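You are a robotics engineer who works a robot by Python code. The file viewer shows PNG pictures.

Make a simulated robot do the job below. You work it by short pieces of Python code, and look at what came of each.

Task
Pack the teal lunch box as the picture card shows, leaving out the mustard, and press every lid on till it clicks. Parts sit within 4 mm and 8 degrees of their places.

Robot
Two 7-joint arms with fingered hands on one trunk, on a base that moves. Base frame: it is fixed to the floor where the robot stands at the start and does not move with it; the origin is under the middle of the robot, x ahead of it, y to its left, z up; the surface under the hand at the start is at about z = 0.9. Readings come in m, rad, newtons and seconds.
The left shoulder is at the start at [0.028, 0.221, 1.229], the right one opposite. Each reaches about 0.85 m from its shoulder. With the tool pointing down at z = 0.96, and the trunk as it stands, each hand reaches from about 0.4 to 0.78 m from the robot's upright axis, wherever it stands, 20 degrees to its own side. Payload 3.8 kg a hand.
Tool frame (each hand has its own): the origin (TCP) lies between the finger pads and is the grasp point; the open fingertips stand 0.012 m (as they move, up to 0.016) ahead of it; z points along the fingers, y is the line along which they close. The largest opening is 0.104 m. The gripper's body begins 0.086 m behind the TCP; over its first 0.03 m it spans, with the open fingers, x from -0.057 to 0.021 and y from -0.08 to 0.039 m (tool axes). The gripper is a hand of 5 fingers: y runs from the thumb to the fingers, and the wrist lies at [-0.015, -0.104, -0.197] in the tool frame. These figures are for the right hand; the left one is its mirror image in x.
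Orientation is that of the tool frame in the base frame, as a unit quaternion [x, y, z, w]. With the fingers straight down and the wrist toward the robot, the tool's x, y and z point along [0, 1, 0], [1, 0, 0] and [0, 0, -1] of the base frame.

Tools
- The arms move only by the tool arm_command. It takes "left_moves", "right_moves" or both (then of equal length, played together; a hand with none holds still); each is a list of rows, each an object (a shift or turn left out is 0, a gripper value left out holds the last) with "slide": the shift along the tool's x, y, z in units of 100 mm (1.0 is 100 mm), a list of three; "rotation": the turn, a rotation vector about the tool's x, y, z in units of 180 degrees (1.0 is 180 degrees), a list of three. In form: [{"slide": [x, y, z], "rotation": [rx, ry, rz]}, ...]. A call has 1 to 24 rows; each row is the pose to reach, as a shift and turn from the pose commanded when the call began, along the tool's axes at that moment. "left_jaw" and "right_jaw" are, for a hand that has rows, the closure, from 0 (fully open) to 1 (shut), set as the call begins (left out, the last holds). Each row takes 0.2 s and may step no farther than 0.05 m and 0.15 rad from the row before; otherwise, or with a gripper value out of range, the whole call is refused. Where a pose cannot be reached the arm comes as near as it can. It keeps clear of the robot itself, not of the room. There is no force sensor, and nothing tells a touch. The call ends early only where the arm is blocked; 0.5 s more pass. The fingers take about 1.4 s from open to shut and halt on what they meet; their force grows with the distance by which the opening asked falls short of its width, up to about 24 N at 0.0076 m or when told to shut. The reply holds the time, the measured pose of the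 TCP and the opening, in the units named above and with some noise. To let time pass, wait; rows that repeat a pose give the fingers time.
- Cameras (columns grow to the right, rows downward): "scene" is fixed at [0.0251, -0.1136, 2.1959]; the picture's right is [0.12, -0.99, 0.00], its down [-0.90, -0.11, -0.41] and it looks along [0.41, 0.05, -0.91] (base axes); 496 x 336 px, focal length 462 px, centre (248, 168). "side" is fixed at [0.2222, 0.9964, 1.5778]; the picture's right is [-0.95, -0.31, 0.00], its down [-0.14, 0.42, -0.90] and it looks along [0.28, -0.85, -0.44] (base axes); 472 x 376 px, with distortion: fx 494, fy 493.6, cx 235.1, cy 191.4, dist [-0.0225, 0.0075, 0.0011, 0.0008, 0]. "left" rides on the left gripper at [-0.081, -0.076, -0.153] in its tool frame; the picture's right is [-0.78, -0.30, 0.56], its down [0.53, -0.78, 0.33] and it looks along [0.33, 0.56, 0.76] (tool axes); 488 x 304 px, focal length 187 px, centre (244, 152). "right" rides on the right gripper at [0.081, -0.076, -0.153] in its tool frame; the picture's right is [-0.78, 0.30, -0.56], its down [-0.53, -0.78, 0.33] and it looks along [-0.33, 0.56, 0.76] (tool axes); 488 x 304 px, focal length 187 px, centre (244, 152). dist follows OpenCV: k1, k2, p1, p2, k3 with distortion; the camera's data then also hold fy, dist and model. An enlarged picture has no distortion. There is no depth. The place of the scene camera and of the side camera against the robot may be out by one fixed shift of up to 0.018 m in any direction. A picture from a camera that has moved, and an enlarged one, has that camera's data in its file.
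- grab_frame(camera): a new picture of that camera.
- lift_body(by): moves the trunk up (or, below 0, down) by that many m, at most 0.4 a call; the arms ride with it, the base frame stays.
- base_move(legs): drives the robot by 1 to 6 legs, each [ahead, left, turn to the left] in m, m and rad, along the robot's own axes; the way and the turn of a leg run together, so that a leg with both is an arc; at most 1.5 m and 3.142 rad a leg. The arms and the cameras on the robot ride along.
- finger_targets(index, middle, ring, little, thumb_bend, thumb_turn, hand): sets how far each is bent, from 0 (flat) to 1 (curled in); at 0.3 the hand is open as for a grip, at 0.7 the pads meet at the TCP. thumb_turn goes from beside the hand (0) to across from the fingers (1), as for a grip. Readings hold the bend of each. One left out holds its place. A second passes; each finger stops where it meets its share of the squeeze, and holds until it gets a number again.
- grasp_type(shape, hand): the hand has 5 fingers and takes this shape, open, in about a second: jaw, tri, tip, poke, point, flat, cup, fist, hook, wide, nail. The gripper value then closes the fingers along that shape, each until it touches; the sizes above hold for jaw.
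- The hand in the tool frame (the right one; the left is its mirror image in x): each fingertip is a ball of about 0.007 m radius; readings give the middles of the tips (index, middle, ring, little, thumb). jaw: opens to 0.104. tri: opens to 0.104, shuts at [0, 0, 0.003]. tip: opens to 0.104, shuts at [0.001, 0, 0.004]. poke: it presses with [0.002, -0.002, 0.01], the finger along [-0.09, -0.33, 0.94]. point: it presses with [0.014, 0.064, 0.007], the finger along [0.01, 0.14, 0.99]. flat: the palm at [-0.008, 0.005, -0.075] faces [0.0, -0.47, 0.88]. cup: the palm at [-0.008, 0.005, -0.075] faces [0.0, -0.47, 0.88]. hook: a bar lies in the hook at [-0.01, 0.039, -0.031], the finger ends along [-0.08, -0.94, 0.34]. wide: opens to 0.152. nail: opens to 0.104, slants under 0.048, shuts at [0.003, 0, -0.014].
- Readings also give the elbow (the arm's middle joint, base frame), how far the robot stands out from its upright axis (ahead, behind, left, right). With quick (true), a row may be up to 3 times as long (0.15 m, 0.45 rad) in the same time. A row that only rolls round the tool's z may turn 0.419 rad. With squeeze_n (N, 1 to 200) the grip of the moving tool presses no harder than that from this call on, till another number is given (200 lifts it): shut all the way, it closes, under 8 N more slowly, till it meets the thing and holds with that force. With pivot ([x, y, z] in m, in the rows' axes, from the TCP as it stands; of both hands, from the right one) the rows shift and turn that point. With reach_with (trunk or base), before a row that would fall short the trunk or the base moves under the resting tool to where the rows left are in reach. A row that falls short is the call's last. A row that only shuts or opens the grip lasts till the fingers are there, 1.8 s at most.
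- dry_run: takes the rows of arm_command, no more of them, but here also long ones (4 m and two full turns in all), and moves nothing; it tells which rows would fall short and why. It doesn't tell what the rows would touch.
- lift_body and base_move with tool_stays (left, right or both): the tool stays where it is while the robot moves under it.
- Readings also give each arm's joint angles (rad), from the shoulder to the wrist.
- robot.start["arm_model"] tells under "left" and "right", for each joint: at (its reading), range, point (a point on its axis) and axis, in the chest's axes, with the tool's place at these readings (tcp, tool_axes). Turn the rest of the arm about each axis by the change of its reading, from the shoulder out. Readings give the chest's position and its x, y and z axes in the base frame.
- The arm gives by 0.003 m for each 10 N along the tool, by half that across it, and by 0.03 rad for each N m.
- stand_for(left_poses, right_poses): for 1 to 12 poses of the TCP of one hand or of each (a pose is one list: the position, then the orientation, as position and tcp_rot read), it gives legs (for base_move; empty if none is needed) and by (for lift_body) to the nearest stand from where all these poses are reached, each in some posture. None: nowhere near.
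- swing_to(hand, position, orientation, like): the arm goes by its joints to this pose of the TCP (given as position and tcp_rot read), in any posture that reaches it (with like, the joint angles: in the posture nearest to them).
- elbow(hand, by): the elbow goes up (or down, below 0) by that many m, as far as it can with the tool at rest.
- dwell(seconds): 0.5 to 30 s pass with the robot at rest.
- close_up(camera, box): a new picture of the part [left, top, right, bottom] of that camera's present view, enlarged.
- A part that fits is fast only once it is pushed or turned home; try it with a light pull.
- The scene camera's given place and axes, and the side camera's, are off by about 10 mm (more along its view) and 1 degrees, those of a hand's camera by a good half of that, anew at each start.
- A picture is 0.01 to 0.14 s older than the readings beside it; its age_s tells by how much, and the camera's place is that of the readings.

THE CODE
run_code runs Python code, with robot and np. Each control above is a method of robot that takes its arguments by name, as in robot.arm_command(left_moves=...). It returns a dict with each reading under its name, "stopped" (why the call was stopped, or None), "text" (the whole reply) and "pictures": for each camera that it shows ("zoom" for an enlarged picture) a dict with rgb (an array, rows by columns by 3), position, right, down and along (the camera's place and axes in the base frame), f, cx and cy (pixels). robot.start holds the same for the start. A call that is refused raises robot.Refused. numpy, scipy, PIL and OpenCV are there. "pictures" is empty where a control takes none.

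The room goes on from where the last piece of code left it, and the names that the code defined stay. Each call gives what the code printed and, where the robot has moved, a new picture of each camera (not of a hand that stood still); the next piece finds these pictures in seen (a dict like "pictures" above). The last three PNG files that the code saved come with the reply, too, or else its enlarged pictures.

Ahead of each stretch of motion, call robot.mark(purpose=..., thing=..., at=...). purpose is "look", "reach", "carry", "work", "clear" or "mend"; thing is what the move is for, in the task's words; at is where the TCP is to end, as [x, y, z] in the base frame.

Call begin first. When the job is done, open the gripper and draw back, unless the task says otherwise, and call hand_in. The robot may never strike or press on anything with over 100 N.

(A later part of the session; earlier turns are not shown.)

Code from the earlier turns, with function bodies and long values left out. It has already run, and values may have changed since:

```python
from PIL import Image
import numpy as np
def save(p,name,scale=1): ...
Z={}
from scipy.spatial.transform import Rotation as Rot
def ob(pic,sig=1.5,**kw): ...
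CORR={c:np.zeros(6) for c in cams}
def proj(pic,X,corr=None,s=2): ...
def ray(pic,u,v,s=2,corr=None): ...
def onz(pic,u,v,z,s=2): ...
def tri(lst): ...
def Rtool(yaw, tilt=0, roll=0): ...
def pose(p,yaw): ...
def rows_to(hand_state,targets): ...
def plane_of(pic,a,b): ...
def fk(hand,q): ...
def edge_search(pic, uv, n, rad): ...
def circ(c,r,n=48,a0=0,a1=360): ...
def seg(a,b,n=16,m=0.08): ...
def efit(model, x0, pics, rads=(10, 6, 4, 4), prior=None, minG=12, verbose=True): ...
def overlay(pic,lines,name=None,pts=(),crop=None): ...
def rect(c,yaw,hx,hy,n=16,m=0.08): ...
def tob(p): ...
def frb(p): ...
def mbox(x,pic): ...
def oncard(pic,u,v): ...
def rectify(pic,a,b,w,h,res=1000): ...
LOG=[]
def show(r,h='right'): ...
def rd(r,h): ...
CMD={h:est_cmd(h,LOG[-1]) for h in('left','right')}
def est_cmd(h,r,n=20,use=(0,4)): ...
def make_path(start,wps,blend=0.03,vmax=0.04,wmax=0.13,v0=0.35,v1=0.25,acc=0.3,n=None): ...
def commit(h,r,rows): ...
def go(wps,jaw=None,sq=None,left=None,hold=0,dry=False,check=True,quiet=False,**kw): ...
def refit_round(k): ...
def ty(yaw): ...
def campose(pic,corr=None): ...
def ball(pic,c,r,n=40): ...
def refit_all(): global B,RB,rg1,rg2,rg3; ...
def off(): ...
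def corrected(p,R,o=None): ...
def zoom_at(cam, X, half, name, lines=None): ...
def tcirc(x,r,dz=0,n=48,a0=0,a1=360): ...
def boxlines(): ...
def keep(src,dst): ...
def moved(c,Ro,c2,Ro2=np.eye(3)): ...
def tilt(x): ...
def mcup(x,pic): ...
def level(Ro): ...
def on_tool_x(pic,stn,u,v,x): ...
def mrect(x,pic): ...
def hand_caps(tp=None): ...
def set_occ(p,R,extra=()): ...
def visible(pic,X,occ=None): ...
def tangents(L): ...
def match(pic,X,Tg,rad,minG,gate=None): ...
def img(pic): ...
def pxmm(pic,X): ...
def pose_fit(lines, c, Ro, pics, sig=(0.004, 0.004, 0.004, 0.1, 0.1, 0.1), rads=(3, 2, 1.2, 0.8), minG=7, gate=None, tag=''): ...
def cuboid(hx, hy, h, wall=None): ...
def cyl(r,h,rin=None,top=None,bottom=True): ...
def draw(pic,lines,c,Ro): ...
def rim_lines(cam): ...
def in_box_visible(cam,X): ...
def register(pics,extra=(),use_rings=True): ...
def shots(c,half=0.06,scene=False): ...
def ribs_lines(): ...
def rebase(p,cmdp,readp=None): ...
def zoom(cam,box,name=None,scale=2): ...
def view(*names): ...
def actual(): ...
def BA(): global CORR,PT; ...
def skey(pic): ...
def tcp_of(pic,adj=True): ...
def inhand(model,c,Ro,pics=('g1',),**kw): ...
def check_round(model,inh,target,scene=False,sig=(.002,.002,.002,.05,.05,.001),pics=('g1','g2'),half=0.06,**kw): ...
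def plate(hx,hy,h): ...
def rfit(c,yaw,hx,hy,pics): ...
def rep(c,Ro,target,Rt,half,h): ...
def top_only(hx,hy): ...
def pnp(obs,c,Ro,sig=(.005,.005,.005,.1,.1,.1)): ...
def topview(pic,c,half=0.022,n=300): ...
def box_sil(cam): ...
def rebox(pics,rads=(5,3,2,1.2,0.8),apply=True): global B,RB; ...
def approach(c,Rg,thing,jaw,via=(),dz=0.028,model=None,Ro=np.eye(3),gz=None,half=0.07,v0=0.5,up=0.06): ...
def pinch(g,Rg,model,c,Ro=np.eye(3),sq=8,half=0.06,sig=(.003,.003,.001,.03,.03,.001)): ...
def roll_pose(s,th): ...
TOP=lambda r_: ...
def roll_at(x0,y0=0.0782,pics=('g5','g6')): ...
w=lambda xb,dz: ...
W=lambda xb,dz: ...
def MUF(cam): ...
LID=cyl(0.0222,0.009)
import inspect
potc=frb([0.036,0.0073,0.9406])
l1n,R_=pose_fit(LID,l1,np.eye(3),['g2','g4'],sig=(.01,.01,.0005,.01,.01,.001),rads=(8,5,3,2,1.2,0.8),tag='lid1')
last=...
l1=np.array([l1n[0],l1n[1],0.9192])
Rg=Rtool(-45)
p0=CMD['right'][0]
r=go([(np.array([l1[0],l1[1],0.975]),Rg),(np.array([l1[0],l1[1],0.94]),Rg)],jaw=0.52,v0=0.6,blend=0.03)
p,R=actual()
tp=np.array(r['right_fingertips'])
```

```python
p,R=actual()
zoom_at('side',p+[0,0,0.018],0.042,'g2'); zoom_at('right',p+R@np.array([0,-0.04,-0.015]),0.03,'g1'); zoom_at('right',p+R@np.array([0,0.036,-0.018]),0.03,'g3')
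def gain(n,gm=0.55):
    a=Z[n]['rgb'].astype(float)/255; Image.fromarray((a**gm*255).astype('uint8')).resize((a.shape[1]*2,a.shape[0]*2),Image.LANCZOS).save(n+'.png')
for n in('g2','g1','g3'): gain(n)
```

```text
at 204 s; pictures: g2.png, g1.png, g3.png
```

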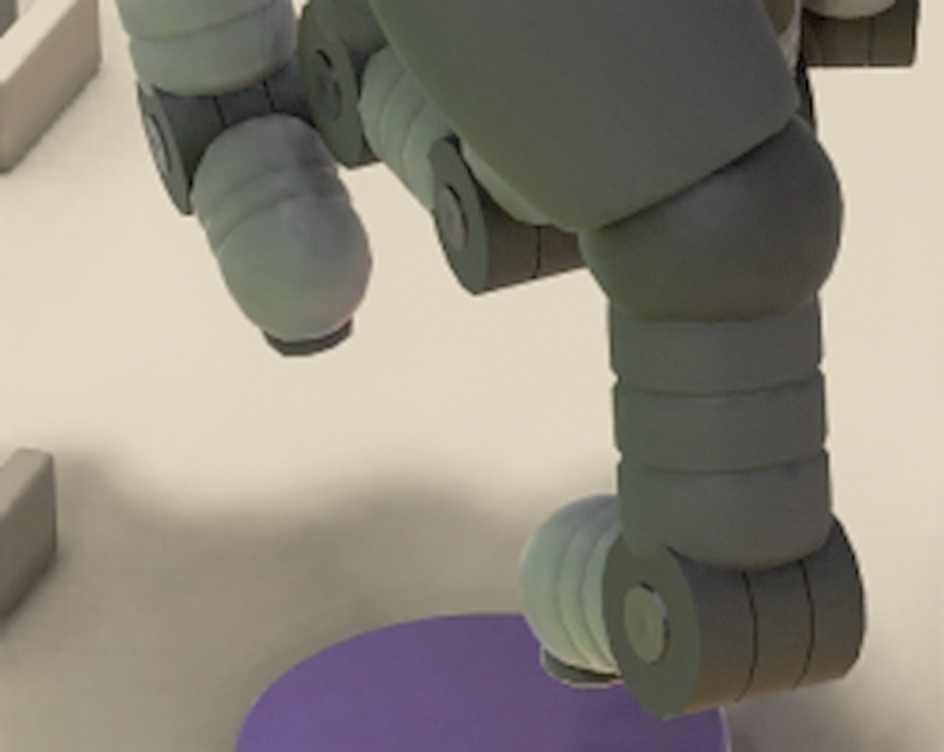

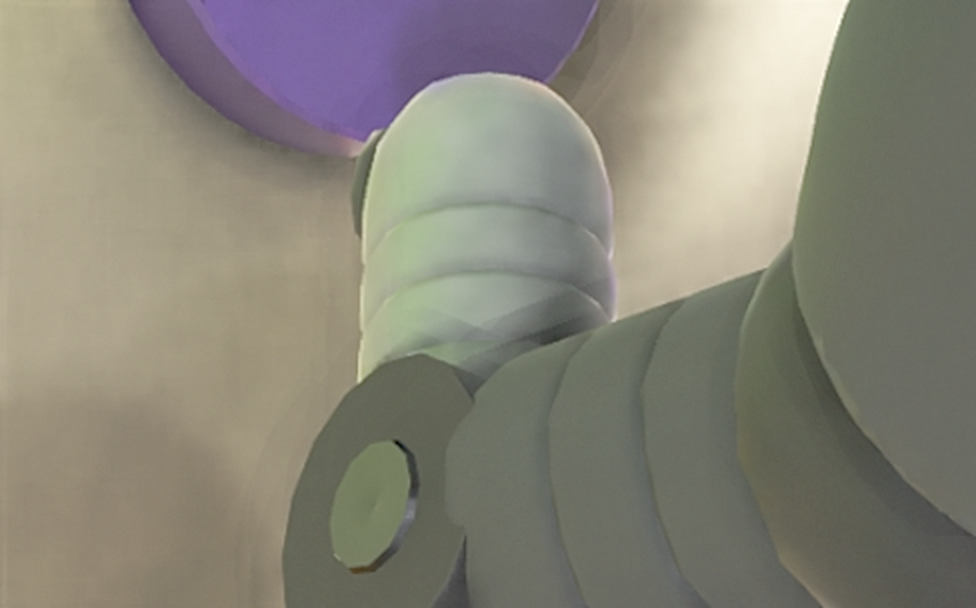

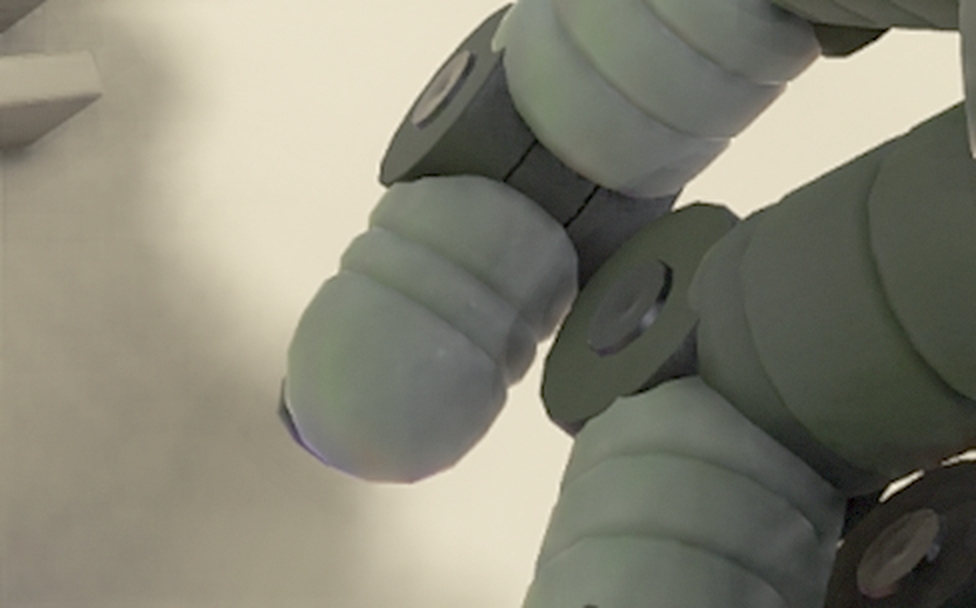

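```python
p,R=tcp_of('g1')
T=lambda X:((X-p)@R*1000).round(1)
print('thumb hub face',T(tri([('g2',645,623),('g1',370,505)])))
print('thumb ball',T(tri([('g2',600,578),('g1',487,196)])), 'r',122/pxmm('g1',(p+R@np.array([0,-0.033,-0.013]))[None])/2)
print('thumb nail corner',T(tri([('g2',543,655),('g1',372,133)])))
print('index hub face',T(tri([('g2',155,142),('g3',440,88)])))
print('index ball',T(tri([('g2',298,265),('g3',398,374)])),'r',110/pxmm('g3',(p+R@np.array([0,0.033,-0.013]))[None])/2)
print('index nail corner',T(tri([('g2',275,348),('g3',281,412)])))
print('mid finger hub',T(tri([('g2',320,76),('g3',625,306)])))
```

```text
thumb hub face [  7.7 -53.7 -23.7]
thumb ball [  1.9 -32.6 -15.3] r 3.9062450938467745
thumb nail corner [  6.6 -29.8  -7.2]
index hub face [  8.9  46.4 -21.5]
index ball [  1.2  32.  -13.9] r 3.4539160126654074
index nail corner [ 5.1 28.9 -7.8]
mid finger hub [ -0.3  29.7 -34.1]
at 204 s; pictures: none, as the robot has not moved
```

```python
def hand_caps(tp=None):
    tp=np.array(LOG[-1]['right_fingertips']) if tp is None else tp
    yi=tp[0][1]; yt=tp[4][1]
    if tp[0][2]<-0.007 and tp[4][2]<-0.007:   # nail shape
        iD=tp[0]+[0,0.0145,-0.009]; iP=np.array([0.003,iD[1]+0.002,-0.046]); tI=tp[4]+[0,-0.021,-0.010]; tM=np.array([0.003,min(-0.03,tI[1]+0.004),-0.055])
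    else:
        iP=np.array([0.003,np.interp(yi,[0.005,0.0199,0.058],[0.030,0.0339,0.0465]),-0.036]); iD=np.array([0.001,np.interp(yi,[0.005,0.0199,0.031,0.058],[0.018,0.0281,0.0363,0.0545]),-0.011])
        tI=np.array([0.001,np.interp(yt,[-0.0598,-0.0222,-0.006],[-0.0545,-0.0311,-0.021]),-0.019]); tM=np.array([0.003,np.interp(yt,[-0.0598,-0.006],[-0.043,-0.028]),-0.05])
    C=[([0.005,0.031,-0.08],iP,0.0105),(iP,iD,0.009),(iD,tp[0],0.008),([0.008,-0.025,-0.095],tM,0.018),(tM,tI,0.0105),(tI,tp[4],0.0095)]
    for k,x in((1,-0.009),(2,-0.025),(3,-0.04)):
        if tp[k][2]<-0.03: C+=[([x,0.03,-0.08],[x,0.03,-0.032],0.01),([x,0.03,-0.032],[x,0.002,-0.033],0.01),([x,0.002,-0.033],tp[k],0.01)]
        else:
            P=np.array([x,np.interp(tp[k][1],[0.005,0.06],[0.036,0.058]),-0.036]); D=(P+tp[k])/2+[0,0.005,0.004]; C+=[([x,0.031,-0.08],P,0.01),(P,D,0.009),(D,tp[k],0.008)]
    for x in(0.002,-0.02,-0.04): C.append(([x,0.022,-0.088],[x,-0.05,-0.135],0.02))
    C.append(([-0.015,-0.06,-0.145],[-0.015,-0.104,-0.197],0.045))
    return [(np.array(a,float),np.array(b,float),r) for a,b,r in C]
p,R=actual(); set_occ(p,R); zoom_at('right',l1,0.05,'g1')
c,Ro=pose_fit(LID,l1,np.eye(3),['g1'],sig=(.003,.003,.0005,.003,.003,.001),tag='lid1')
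Rg=Rtool(-41); cm_=(c+l1)/2
g=np.array([cm_[0],cm_[1],0.9032])-Rg@np.array([0.001,-0.0004,0])
robot.mark(purpose='mend',thing='purple lid',at=g.tolist())
r=go([(g+[0,0,0.012],Rg),(g,Rg)],vmax=0.014,v0=0.7,v1=0.2)
p,R=actual(); print('actual',p)
zoom_at('side',c+[0,0,0.005],0.055,'g2'); zoom_at('right',c,0.06,'g1'); gain('g2'); gain('g1')
```

```text
fit lid1 c [0.6011 0.008  0.9198] d [-0.5 -0.6  0.6] tilt [-0.1  0.1] yaw -0.0 n 72 inl 1.00
t 205.5 n 5 stop None cmd [0.601  0.0073 0.9032] err [ 1.  -1.1 -0.3] rot [-0.06 -0.15 -0.23] w 0.0499 idx [ 0.0012  0.0319 -0.0119] th [-0.0003 -0.0327 -0.013 ] elbow [0.4148, -0.2348, 1.2035] chest z 1.2325
actual [0.6011 0.0071 0.9029]
at 205 s; pictures: scene, right, side, g2.png, g1.png
```

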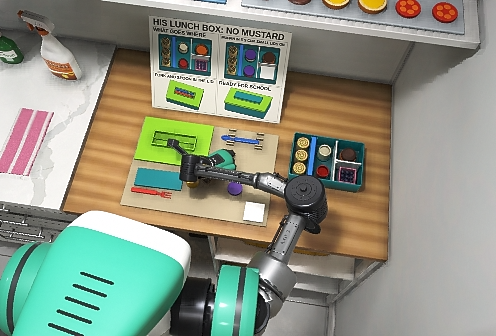

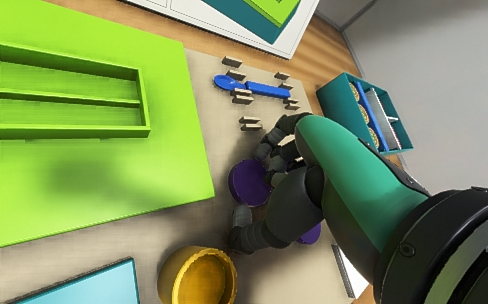

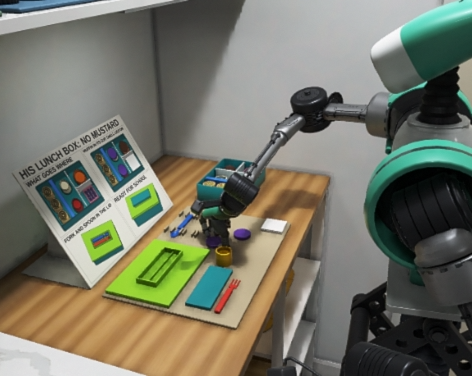

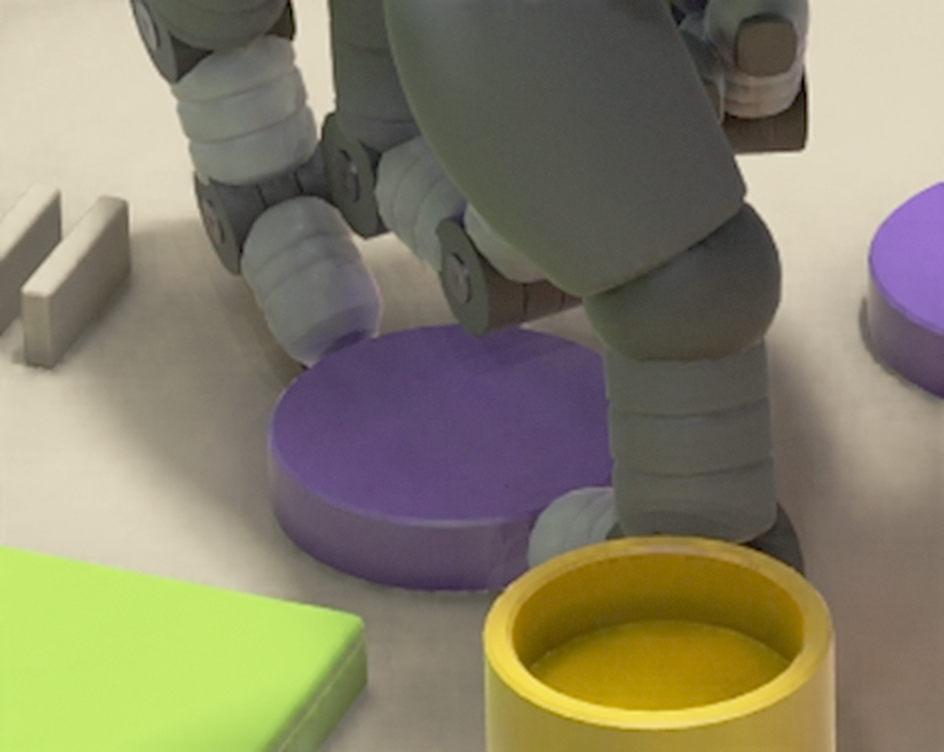

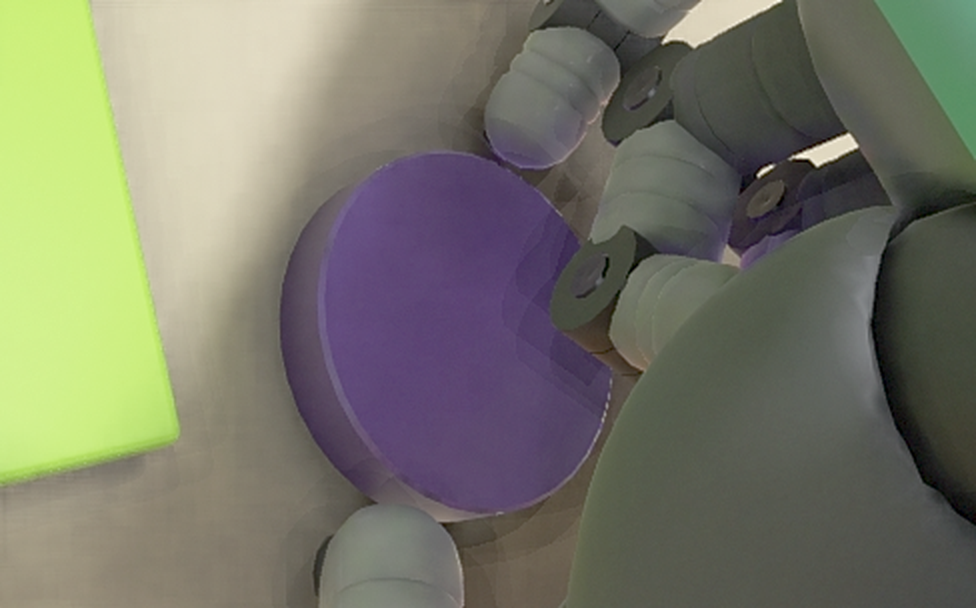

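```python
tp0=np.array(LOG[-1]['right_fingertips'])
g=CMD['right'][0]+[0,0,-0.002]
r=go([(g,Rg)],vmax=0.01); print(r['right_fingertips'],r['right_bend']); print(actual()[0])
```

```text
t 206.1 n 1 stop None cmd [0.601  0.0073 0.9012] err [ 0.9 -0.9  1.3] rot [ 0.1  -0.21 -0.23] w 0.0498 idx [ 0.0008  0.0318 -0.0128] th [-0.0003 -0.0327 -0.013 ] elbow [0.4163, -0.2345, 1.2018] chest z 1.2329
[[0.0008, 0.0318, -0.0128], [-0.0092, -0.0046, -0.0473], [-0.0245, -0.0066, -0.0543], [-0.0359, -0.008, -0.062], [-0.0003, -0.0327, -0.013]] [0.58, 0.93, 0.95, 0.96, 0.38, 1.0]
[0.6011 0.0072 0.9015]
at 206 s; pictures: scene, side
```

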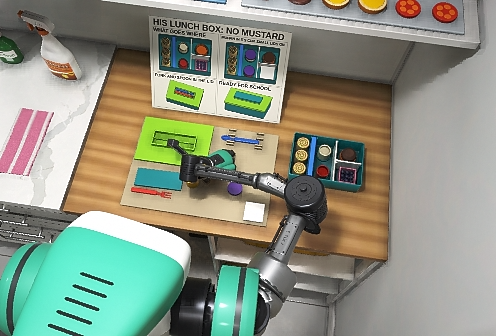

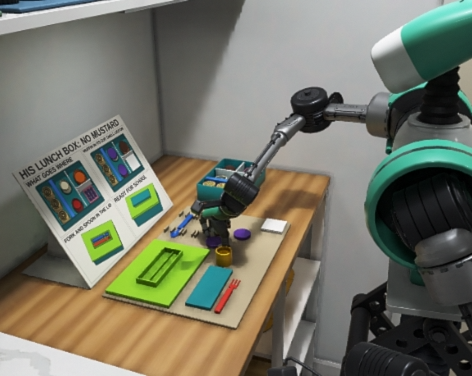

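```python
r=go([],hold=1,jaw=1.0,sq=5); print(r['right_fingertips'])
robot.mark(purpose='carry',thing='purple lid',at=(frb([0.036,0.0073,0.945])).tolist())
p0=CMD['right'][0]
r=go([(p0+[0,0,0.028],Rg)],vmax=0.008,v0=0.6,v1=1.0)
p,R=actual(); c=p+R@np.array([0.001,0,-0.0165]); zoom_at('side',c,0.055,'g2'); zoom_at('right',c,0.06,'g1')
c,Ro,inh=inhand(LID,c,np.eye(3),('g1','g2'),sig=(.003,.003,.003,.1,.1,.001),rads=(4,3,2,1.2,0.8)); print(inh[0])
for k in('g1','g2'): overlay(k,draw(k,LID,c,Ro),name=k)
```

```text
t 206.9 n 1 stop None cmd [0.601  0.0073 0.9012] err [ 1.3 -1.6  0.7] rot [-0.06 -0.15 -0.23] w 0.0416 idx [ 0.0022  0.027  -0.0137] th [ 0.0005 -0.0288 -0.0148] elbow [0.4191, -0.2328, 1.2017] chest z 1.2328
[[0.0022, 0.027, -0.0137], [-0.0092, -0.0046, -0.0473], [-0.0252, -0.0059, -0.0563], [-0.0362, -0.0076, -0.0615], [0.0005, -0.0288, -0.0148]]
t 208.3 n 5 stop None cmd [0.601  0.0073 0.9292] err [-0.2 -0.5 -0.5] rot [-0.06 -0.15 -0.23] w 0.0409 idx [ 0.0022  0.027  -0.0137] th [ 0.0014 -0.0285 -0.0144] elbow [0.4149, -0.2404, 1.2144] chest z 1.2329
 fit  c [0.602  0.0081 0.9456] d [0.4 0.1 0.7] tilt [-0.   0.5] yaw -0.0 n 63 inl 0.90
[ 0.0013  0.0002 -0.0172]
at 208 s; pictures: scene, right, side, g1.png, g2.png
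```

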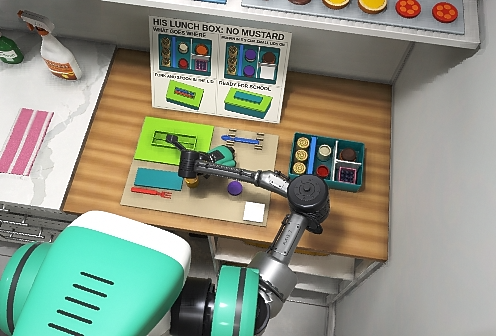

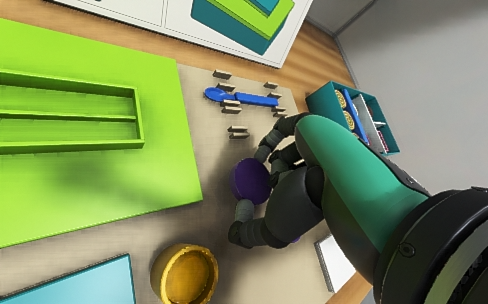

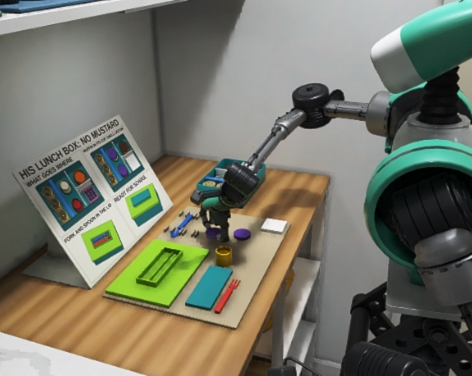

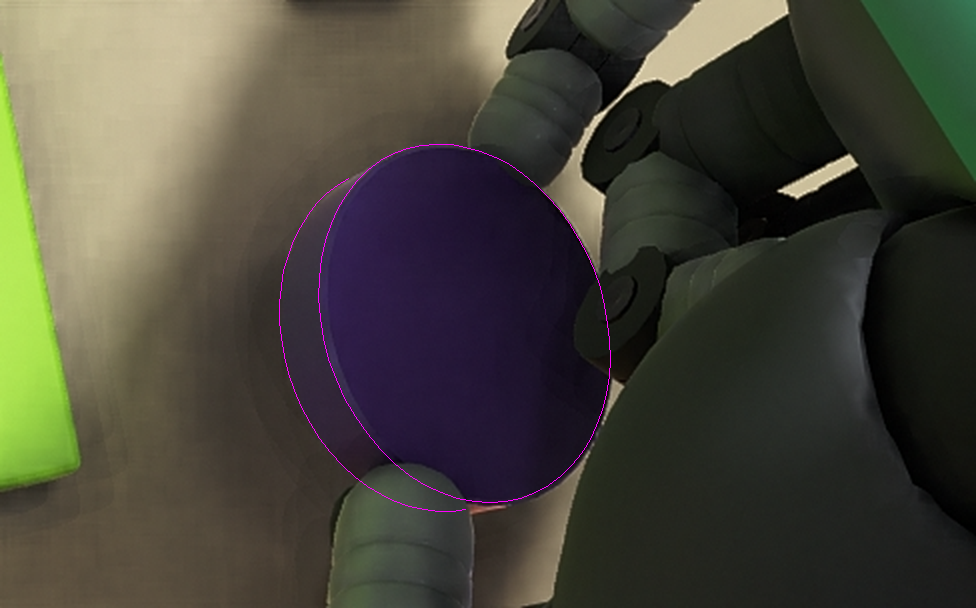

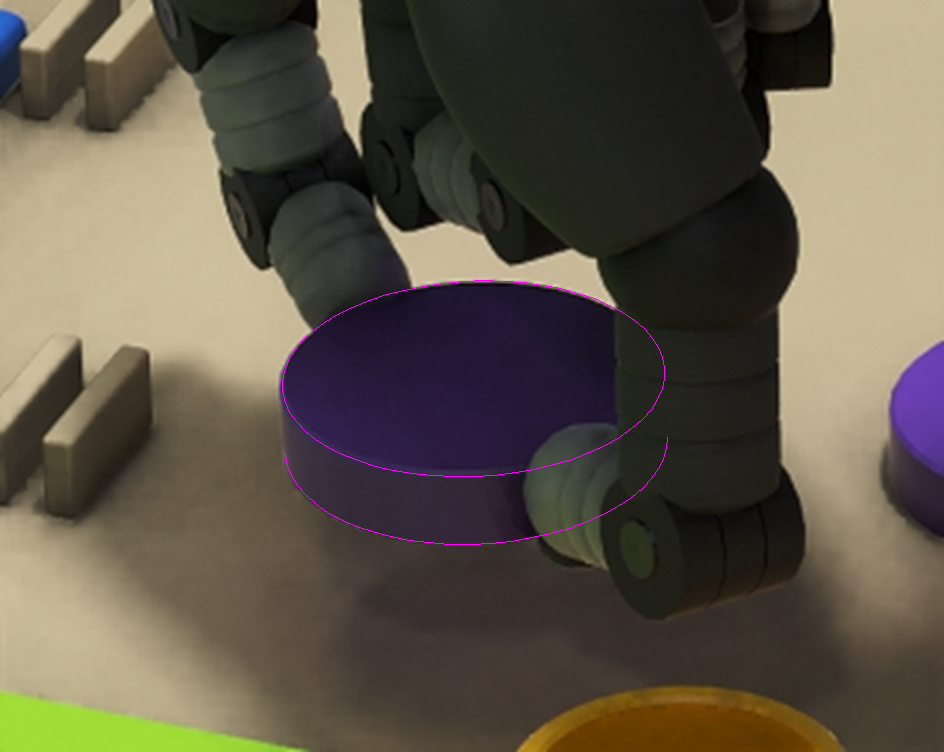

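```python
Rg=Rtool(-57); tgt=potc-Rg@np.array([inh[0][0],inh[0][1],0])
robot.mark(purpose='carry',thing='purple lid',at=[tgt[0],tgt[1],0.942])
p0=CMD['right'][0]
r=go([(p0+[0.005,-0.02,0.035],Rtool(-43)),(np.array([0.645,-0.13,0.98]),Rtool(-48)),(np.array([tgt[0],tgt[1],0.98]),Rg),(np.array([tgt[0],tgt[1],0.952]),Rg)],blend=0.025,v0=0.3,vmax=0.035,acc=0.25)
c,Ro,inh=check_round(LID,inh,potc,scene=True,half=0.06)
pc_,_=pose_fit(TOP(0.0189),potc,np.eye(3),['g2'],sig=(.002,.002,.0001,.001,.001,.001),tag='pot')
view('g3')
```

```text
t 211.7 n 14 stop None cmd [ 0.6924 -0.3101  0.952 ] err [-0.  -0.7 -0.5] rot [-0.08 -0.14 -0.12] w 0.0405 idx [ 0.0001  0.0267 -0.0146] th [ 0.002  -0.0277 -0.0153] elbow [0.3281, -0.3511, 1.2275] chest z 1.2339
 fit  c [ 0.6938 -0.3097  0.9679] d [ 0.1  0.3 -0.6] tilt [-0.4 -0.2] yaw -16.0 n 84 inl 0.99
to target mm [ 0.1 -0.1 27.3] in hand [ 0.0015  0.     -0.0166]
 fit pot c [ 0.6945 -0.309   0.9406] d [0.9 0.6 0. ] tilt [ 0. -0.] yaw 0.0 n 25 inl 0.88
at 212 s; pictures: scene, right, side, g1.png, g2.png, g3.png
```

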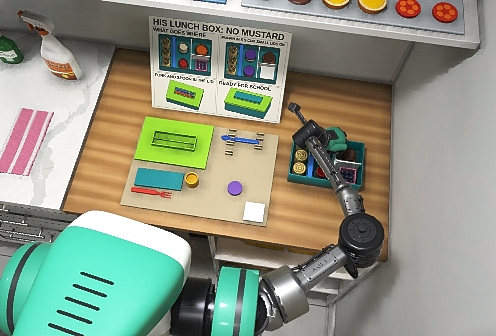

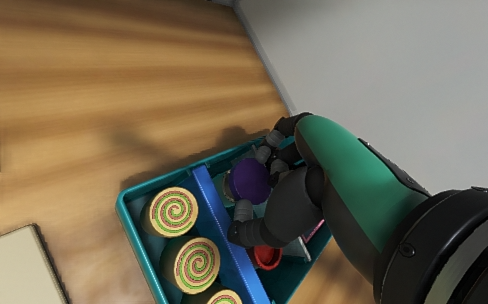

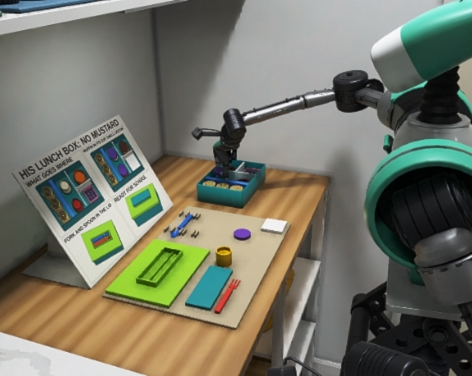

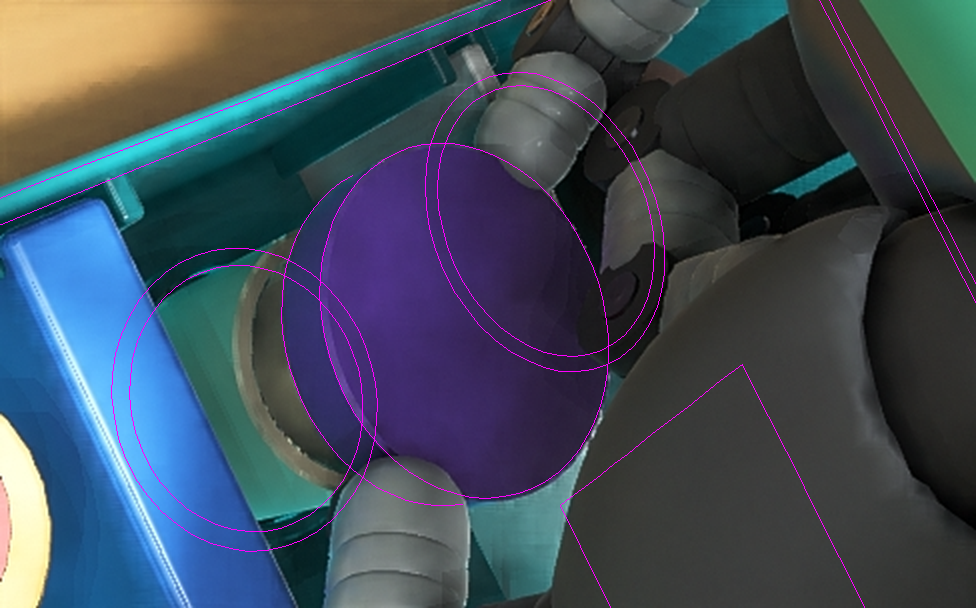

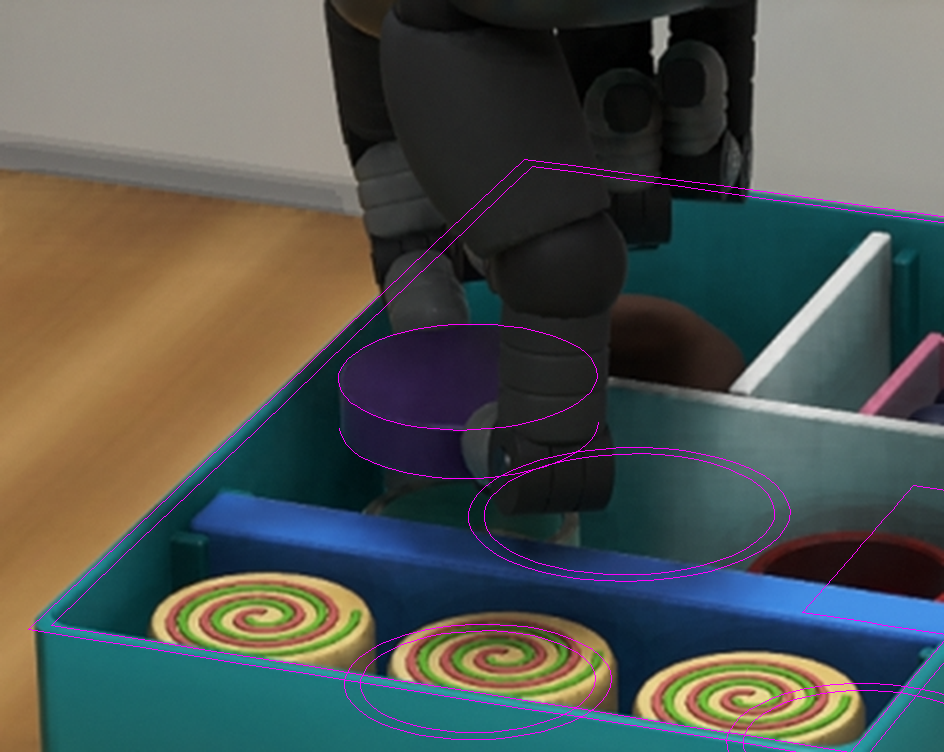

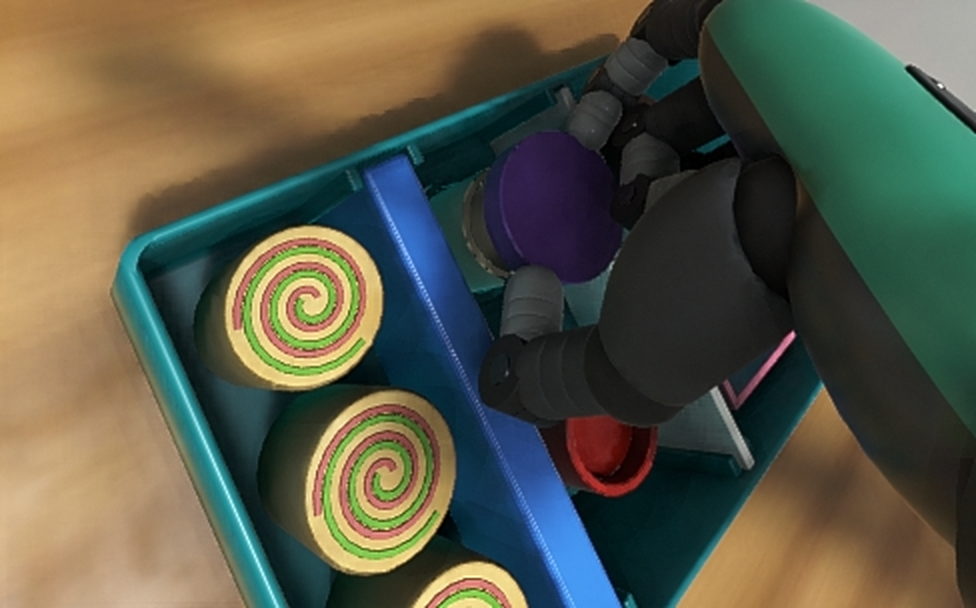

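```python
def disc_occ(c,Ro,r,h):
    E=[]
    for rr,n in((r-0.0045,12),(r-0.012,6)):
        a=np.linspace(0,2*np.pi,n+1); P=np.c_[rr*np.cos(a),rr*np.sin(a),np.full(n+1,-h/2)]@Ro.T+c
        E+=[(P[i],P[i+1],0.0065) for i in range(n)]
    return E+[(c-[0,0,h/2],c-[0,0,h/2+1e-4],0.007)]
p,R=tcp_of('g1'); 
ipk=[(frb([-0.07,y_,0.947]),frb([0.07,y_,0.947]),0.009) for y_ in(0.045,)]
set_occ(p,R,disc_occ(c,Ro,0.0222,0.009)+ipk)
RIM=lambda cam:[circ([0,0,0],0.0189,90)]
pa,_=pose_fit(RIM,potc,np.eye(3),['g1'],sig=(.002,.002,.00001,.0001,.0001,.001),rads=(1.5,1,0.6),tag='pot hand')
pb,_=pose_fit(RIM,potc,np.eye(3),['g1','g2'],sig=(.002,.002,.001,.0001,.0001,.001),rads=(1.5,1,0.6),tag='pot both')
overlay('g1',[circ(pb,0.0189,60),circ(potc,0.0189,60)[::1]][:1],name='g1'); overlay('g2',[circ(pb,0.0189,60)],name='g2')
print('lid - pot',((c-pb)*1000).round(1),((c-pa)*1000).round(1))
def obstacles():  # box frame AABBs
    O={'far':([0.0698,-0.108,0.9],[0.0726,0.108,0.9588]),'near':([-0.0726,-0.108,0.9],[-0.0698,0.108,0.9588]),'right':([-0.0726,-0.1078,0.9],[0.0726,-0.105,0.9588]),
       'ice':([-0.07,0.038,0.9],[0.07,0.052,0.954]),'long':([-0.07,-0.0267,0.9],[0.07,-0.0231,0.9556]),'short':([-0.0018,-0.105,0.9],[0.0018,-0.0267,0.9556])}
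    for s in(1,-1):
        O['rib%d'%s]=(np.minimum([s*0.064,-0.031,0.9],[s*0.07,-0.019,0.952]),np.maximum([s*0.064,-0.031,0.9],[s*0.07,-0.019,0.952]))
    return O
def nail_caps(yi,yt):
    ti=np.array([0.0012,yi,-0.0152]); tt=np.array([0.0016,yt,-0.016])
    iD=ti+[0,0.0144,-0.0076]; tI=tt+[0,-0.021,-0.0084]
    return {'idx':(ti,iD,0.0072),'ihub':(iD+[0.003,0,0],iD-[0.003,0,0],0.0078),'th':(tt,tI,0.008),'thub':(tI+[0.004,0,0],tI-[0.004,0,0],0.0092),'mid':(np.array([-0.008,0.03,-0.034]),np.array([-0.008,0.002,-0.035]),0.009)}
def clearance(p,R,caps):
    out={}
    for n,(a,b,r_) in caps.items():
        P=tob(p+(np.linspace(a,b,12))@R.T); best=(1,'')
        for k,(lo,hi) in obstacles().items():
            d=np.linalg.norm(np.maximum(np.maximum(np.array(lo)-P,P-np.array(hi)),0),axis=1).min()-r_
            best=min(best,(d,k))
        out[n]=(round(best[0]*1000,1),best[1])
    return out
for yaw in(-45,-50,-57,-63):
    Rq=Rtool(yaw); tq=potc-Rq@np.array([inh[0][0],inh[0][1],0])
    for z in(0.943,0.941):
        print(yaw,z,clearance([tq[0],tq[1],z],Rq,nail_caps(0.027,-0.028)),min(v[0] for v in clearance([tq[0],tq[1],z],Rq,nail_caps(0.031,-0.032)).values()))
```

```text
fit pot hand c [ 0.6942 -0.3095  0.9406] d [0.6 0.1 0. ] tilt [ 0. -0.] yaw 0.0 n 34 inl 1.00
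 fit pot both c [ 0.6943 -0.3092  0.941 ] d [0.6 0.4 0.4] tilt [ 0. -0.] yaw 0.0 n 53 inl 0.98
lid - pot [-0.5 -0.5 27. ] [-0.5 -0.3 27.3]
-45 0.943 {'idx': (np.float64(0.3), 'far'), 'ihub': (np.float64(-0.7), 'far'), 'th': (np.float64(2.5), 'ice'), 'thub': (np.float64(4.2), 'ice'), 'mid': (np.float64(12.7), 'long')} -1.4
-45 0.941 {'idx': (np.float64(-1.3), 'far'), 'ihub': (np.float64(-2.7), 'far'), 'th': (np.float64(0.8), 'ice'), 'thub': (np.float64(2.2), 'ice'), 'mid': (np.float64(10.7), 'long')} -3.0
-50 0.943 {'idx': (np.float64(1.1), 'long'), 'ihub': (np.float64(-0.0), 'far'), 'th': (np.float64(1.3), 'ice'), 'thub': (np.float64(4.2), 'ice'), 'mid': (np.float64(12.5), 'long')} -0.8
-50 0.941 {'idx': (np.float64(-0.5), 'long'), 'ihub': (np.float64(-1.7), 'far'), 'th': (np.float64(-0.4), 'ice'), 'thub': (np.float64(2.2), 'ice'), 'mid': (np.float64(10.5), 'long')} -2.8
-57 0.943 {'idx': (np.float64(-0.3), 'long'), 'ihub': (np.float64(2.2), 'far'), 'th': (np.float64(0.1), 'ice'), 'thub': (np.float64(4.2), 'ice'), 'mid': (np.float64(12.4), 'long')} -2.1
-57 0.941 {'idx': (np.float64(-2.0), 'long'), 'ihub': (np.float64(0.4), 'long'), 'th': (np.float64(-1.7), 'ice'), 'thub': (np.float64(2.2), 'ice'), 'mid': (np.float64(10.4), 'long')} -3.8
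-63 0.943 {'idx': (np.float64(-1.3), 'long'), 'ihub': (np.float64(2.4), 'long'), 'th': (np.float64(-0.8), 'ice'), 'thub': (np.float64(4.2), 'ice'), 'mid': (np.float64(12.4), 'long')} -3.1
-63 0.941 {'idx': (np.float64(-3.0), 'long'), 'ihub': (np.float64(0.4), 'long'), 'th': (np.float64(-2.5), 'ice'), 'thub': (np.float64(2.2), 'ice'), 'mid': (np.float64(10.4), 'long')} -4.8
at 212 s; pictures: g1.png, g2.png
```

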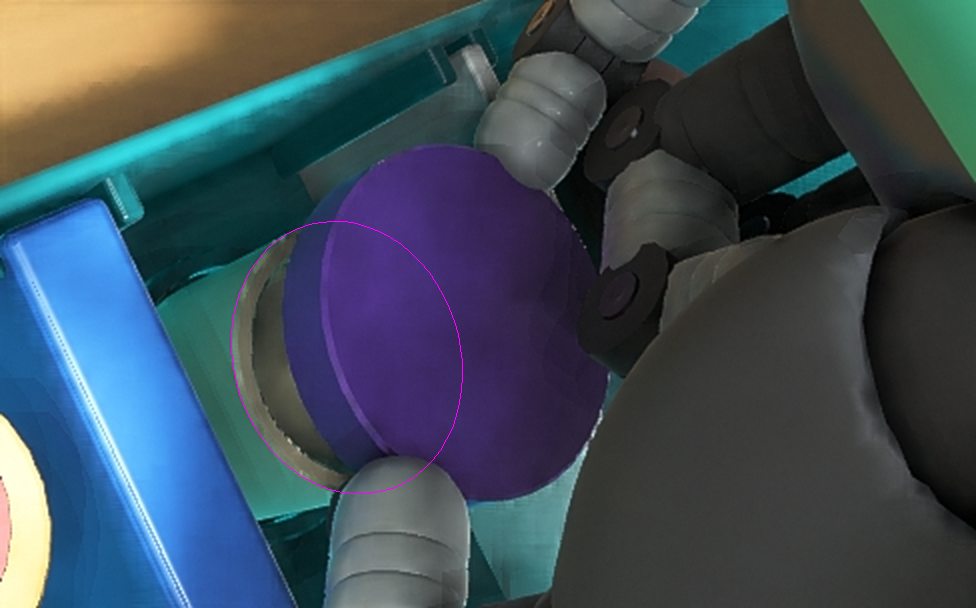

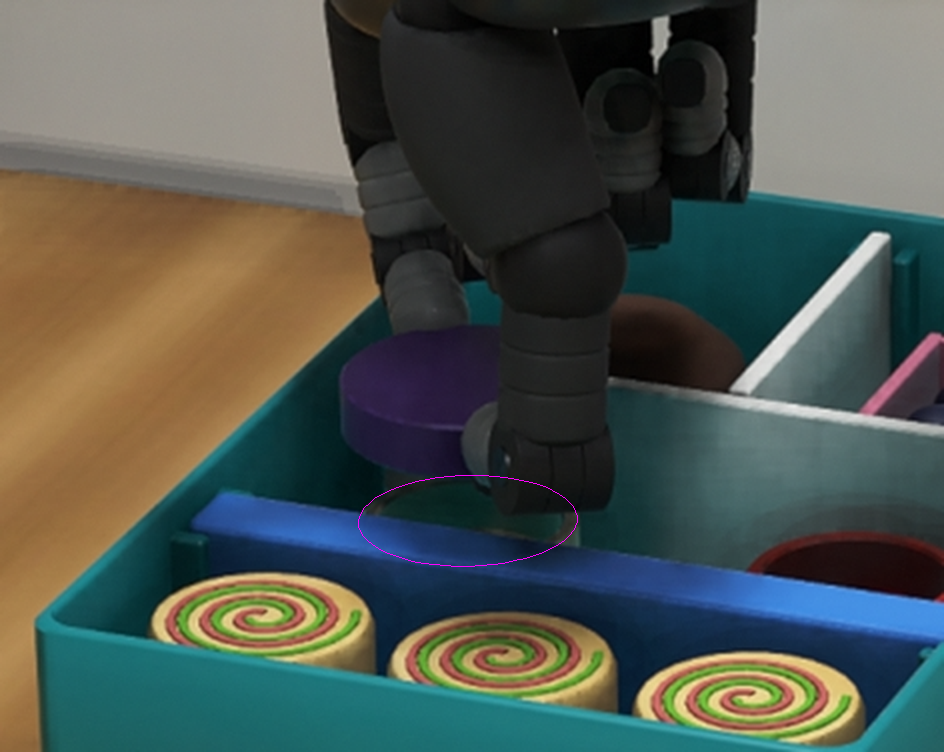

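```python
potc=np.array([pb[0],pb[1],0.9406]); Rg=Rtool(-53)
g,Rn=moved(c,Ro,[potc[0],potc[1],c[2]],Rot.from_euler('z',4,degrees=True).as_matrix()@Ro); g[2]=0.9442
r=go([(g,Rn)],vmax=0.008)
c,Ro,inh=check_round(LID,inh,potc,half=0.06)
p,R=tcp_of('g1'); set_occ(p,R,disc_occ(c,Ro,0.0222,0.009)+ipk)
pa,_=pose_fit(RIM,potc,np.eye(3),['g1'],sig=(.002,.002,.00001,.0001,.0001,.001),rads=(1.5,1,0.6),tag='pot hand')
```

```text
t 212.5 n 3 stop None cmd [ 0.6929 -0.3097  0.9442] err [ 0.7 -0.8 -0.4] rot [-0.18 -0.18 -0.28] w 0.0405 idx [ 0.0001  0.0267 -0.0146] th [ 0.002  -0.0277 -0.0153] elbow [0.3211, -0.3545, 1.2253] chest z 1.2338
 fit  c [ 0.6942 -0.3084  0.9611] d [-0.1  0.5  0.6] tilt [0.3 0.2] yaw -12.1 n 86 inl 0.86
to target mm [-0.1  0.9 20.5] in hand [ 0.0017 -0.0005 -0.0172]
 fit pot hand c [ 0.6936 -0.3092  0.9406] d [-0.6  0.  -0. ] tilt [-0. -0.] yaw 0.0 n 21 inl 1.00
at 213 s; pictures: scene, right, side, g1.png, g2.png
```

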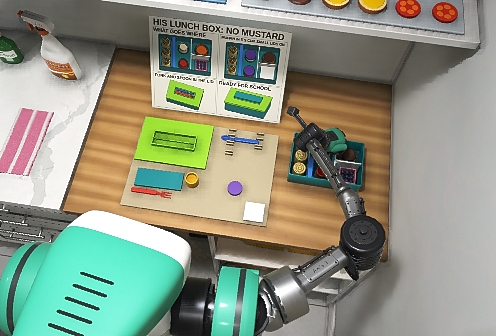

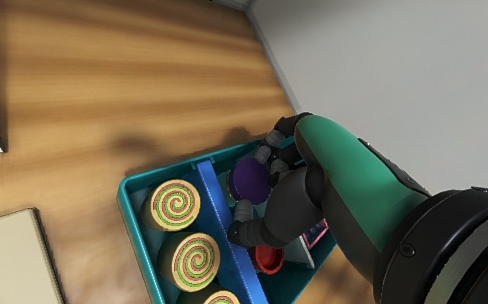

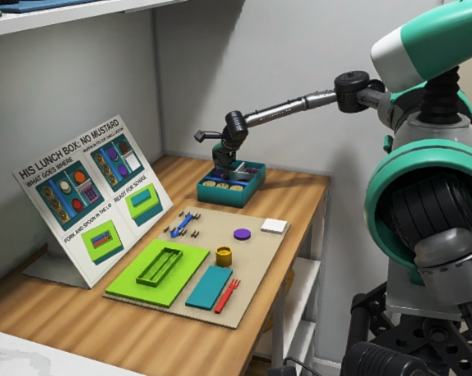

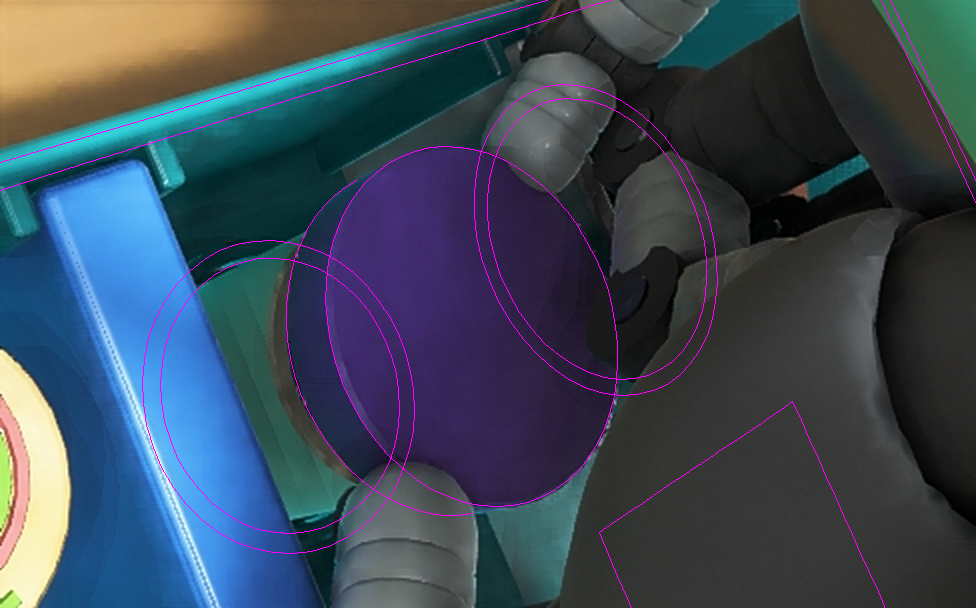

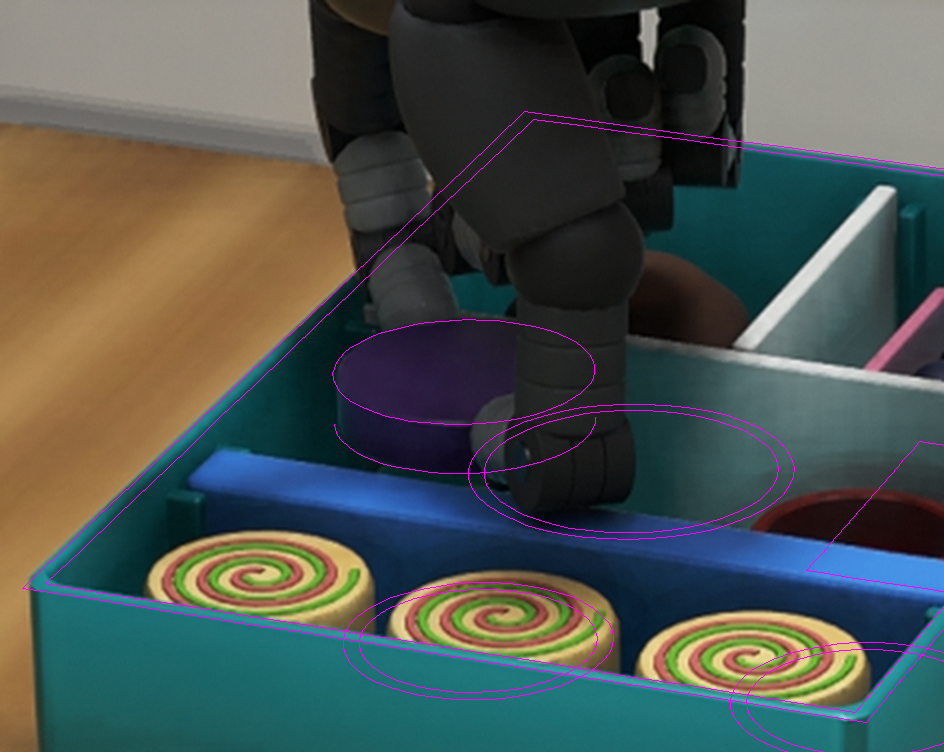

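```python
robot.mark(purpose='carry',thing='purple lid',at=CMD['right'][0].tolist())
r=go([],hold=1,jaw=0.56)
cl=potc+[0,0,0.004]
shots(cl,0.06,True); p,R=tcp_of('g1'); set_occ(p,R,ipk)
cl,Rl=pose_fit(LID,cl,np.eye(3),['g1'],sig=(.002,.002,.003,.08,.08,.001),rads=(4,3,2,1.2,0.8),tag='lid on pot'); print('rel',((cl-potc)*1000).round(1))
for k in('g1','g2'): overlay(k,draw(k,LID,cl,Rl),name=k)
view('g3')
```

```text
t 213.7 n 1 stop None cmd [ 0.6929 -0.3097  0.9442] err [ 0.8 -0.7 -0.1] rot [-0.18 -0.18 -0.28] w 0.0437 idx [ 0.0013  0.0306 -0.0143] th [ 0.0013 -0.0305 -0.0136] elbow [0.3211, -0.3545, 1.2253] chest z 1.2339
 fit lid on pot c [ 0.6949 -0.3087  0.9462] d [0.6 0.6 1.6] tilt [-0.1  0.2] yaw -0.0 n 64 inl 0.94
rel [0.6 0.6 5.6]
at 214 s; pictures: scene, right, side, g1.png, g2.png, g3.png
```

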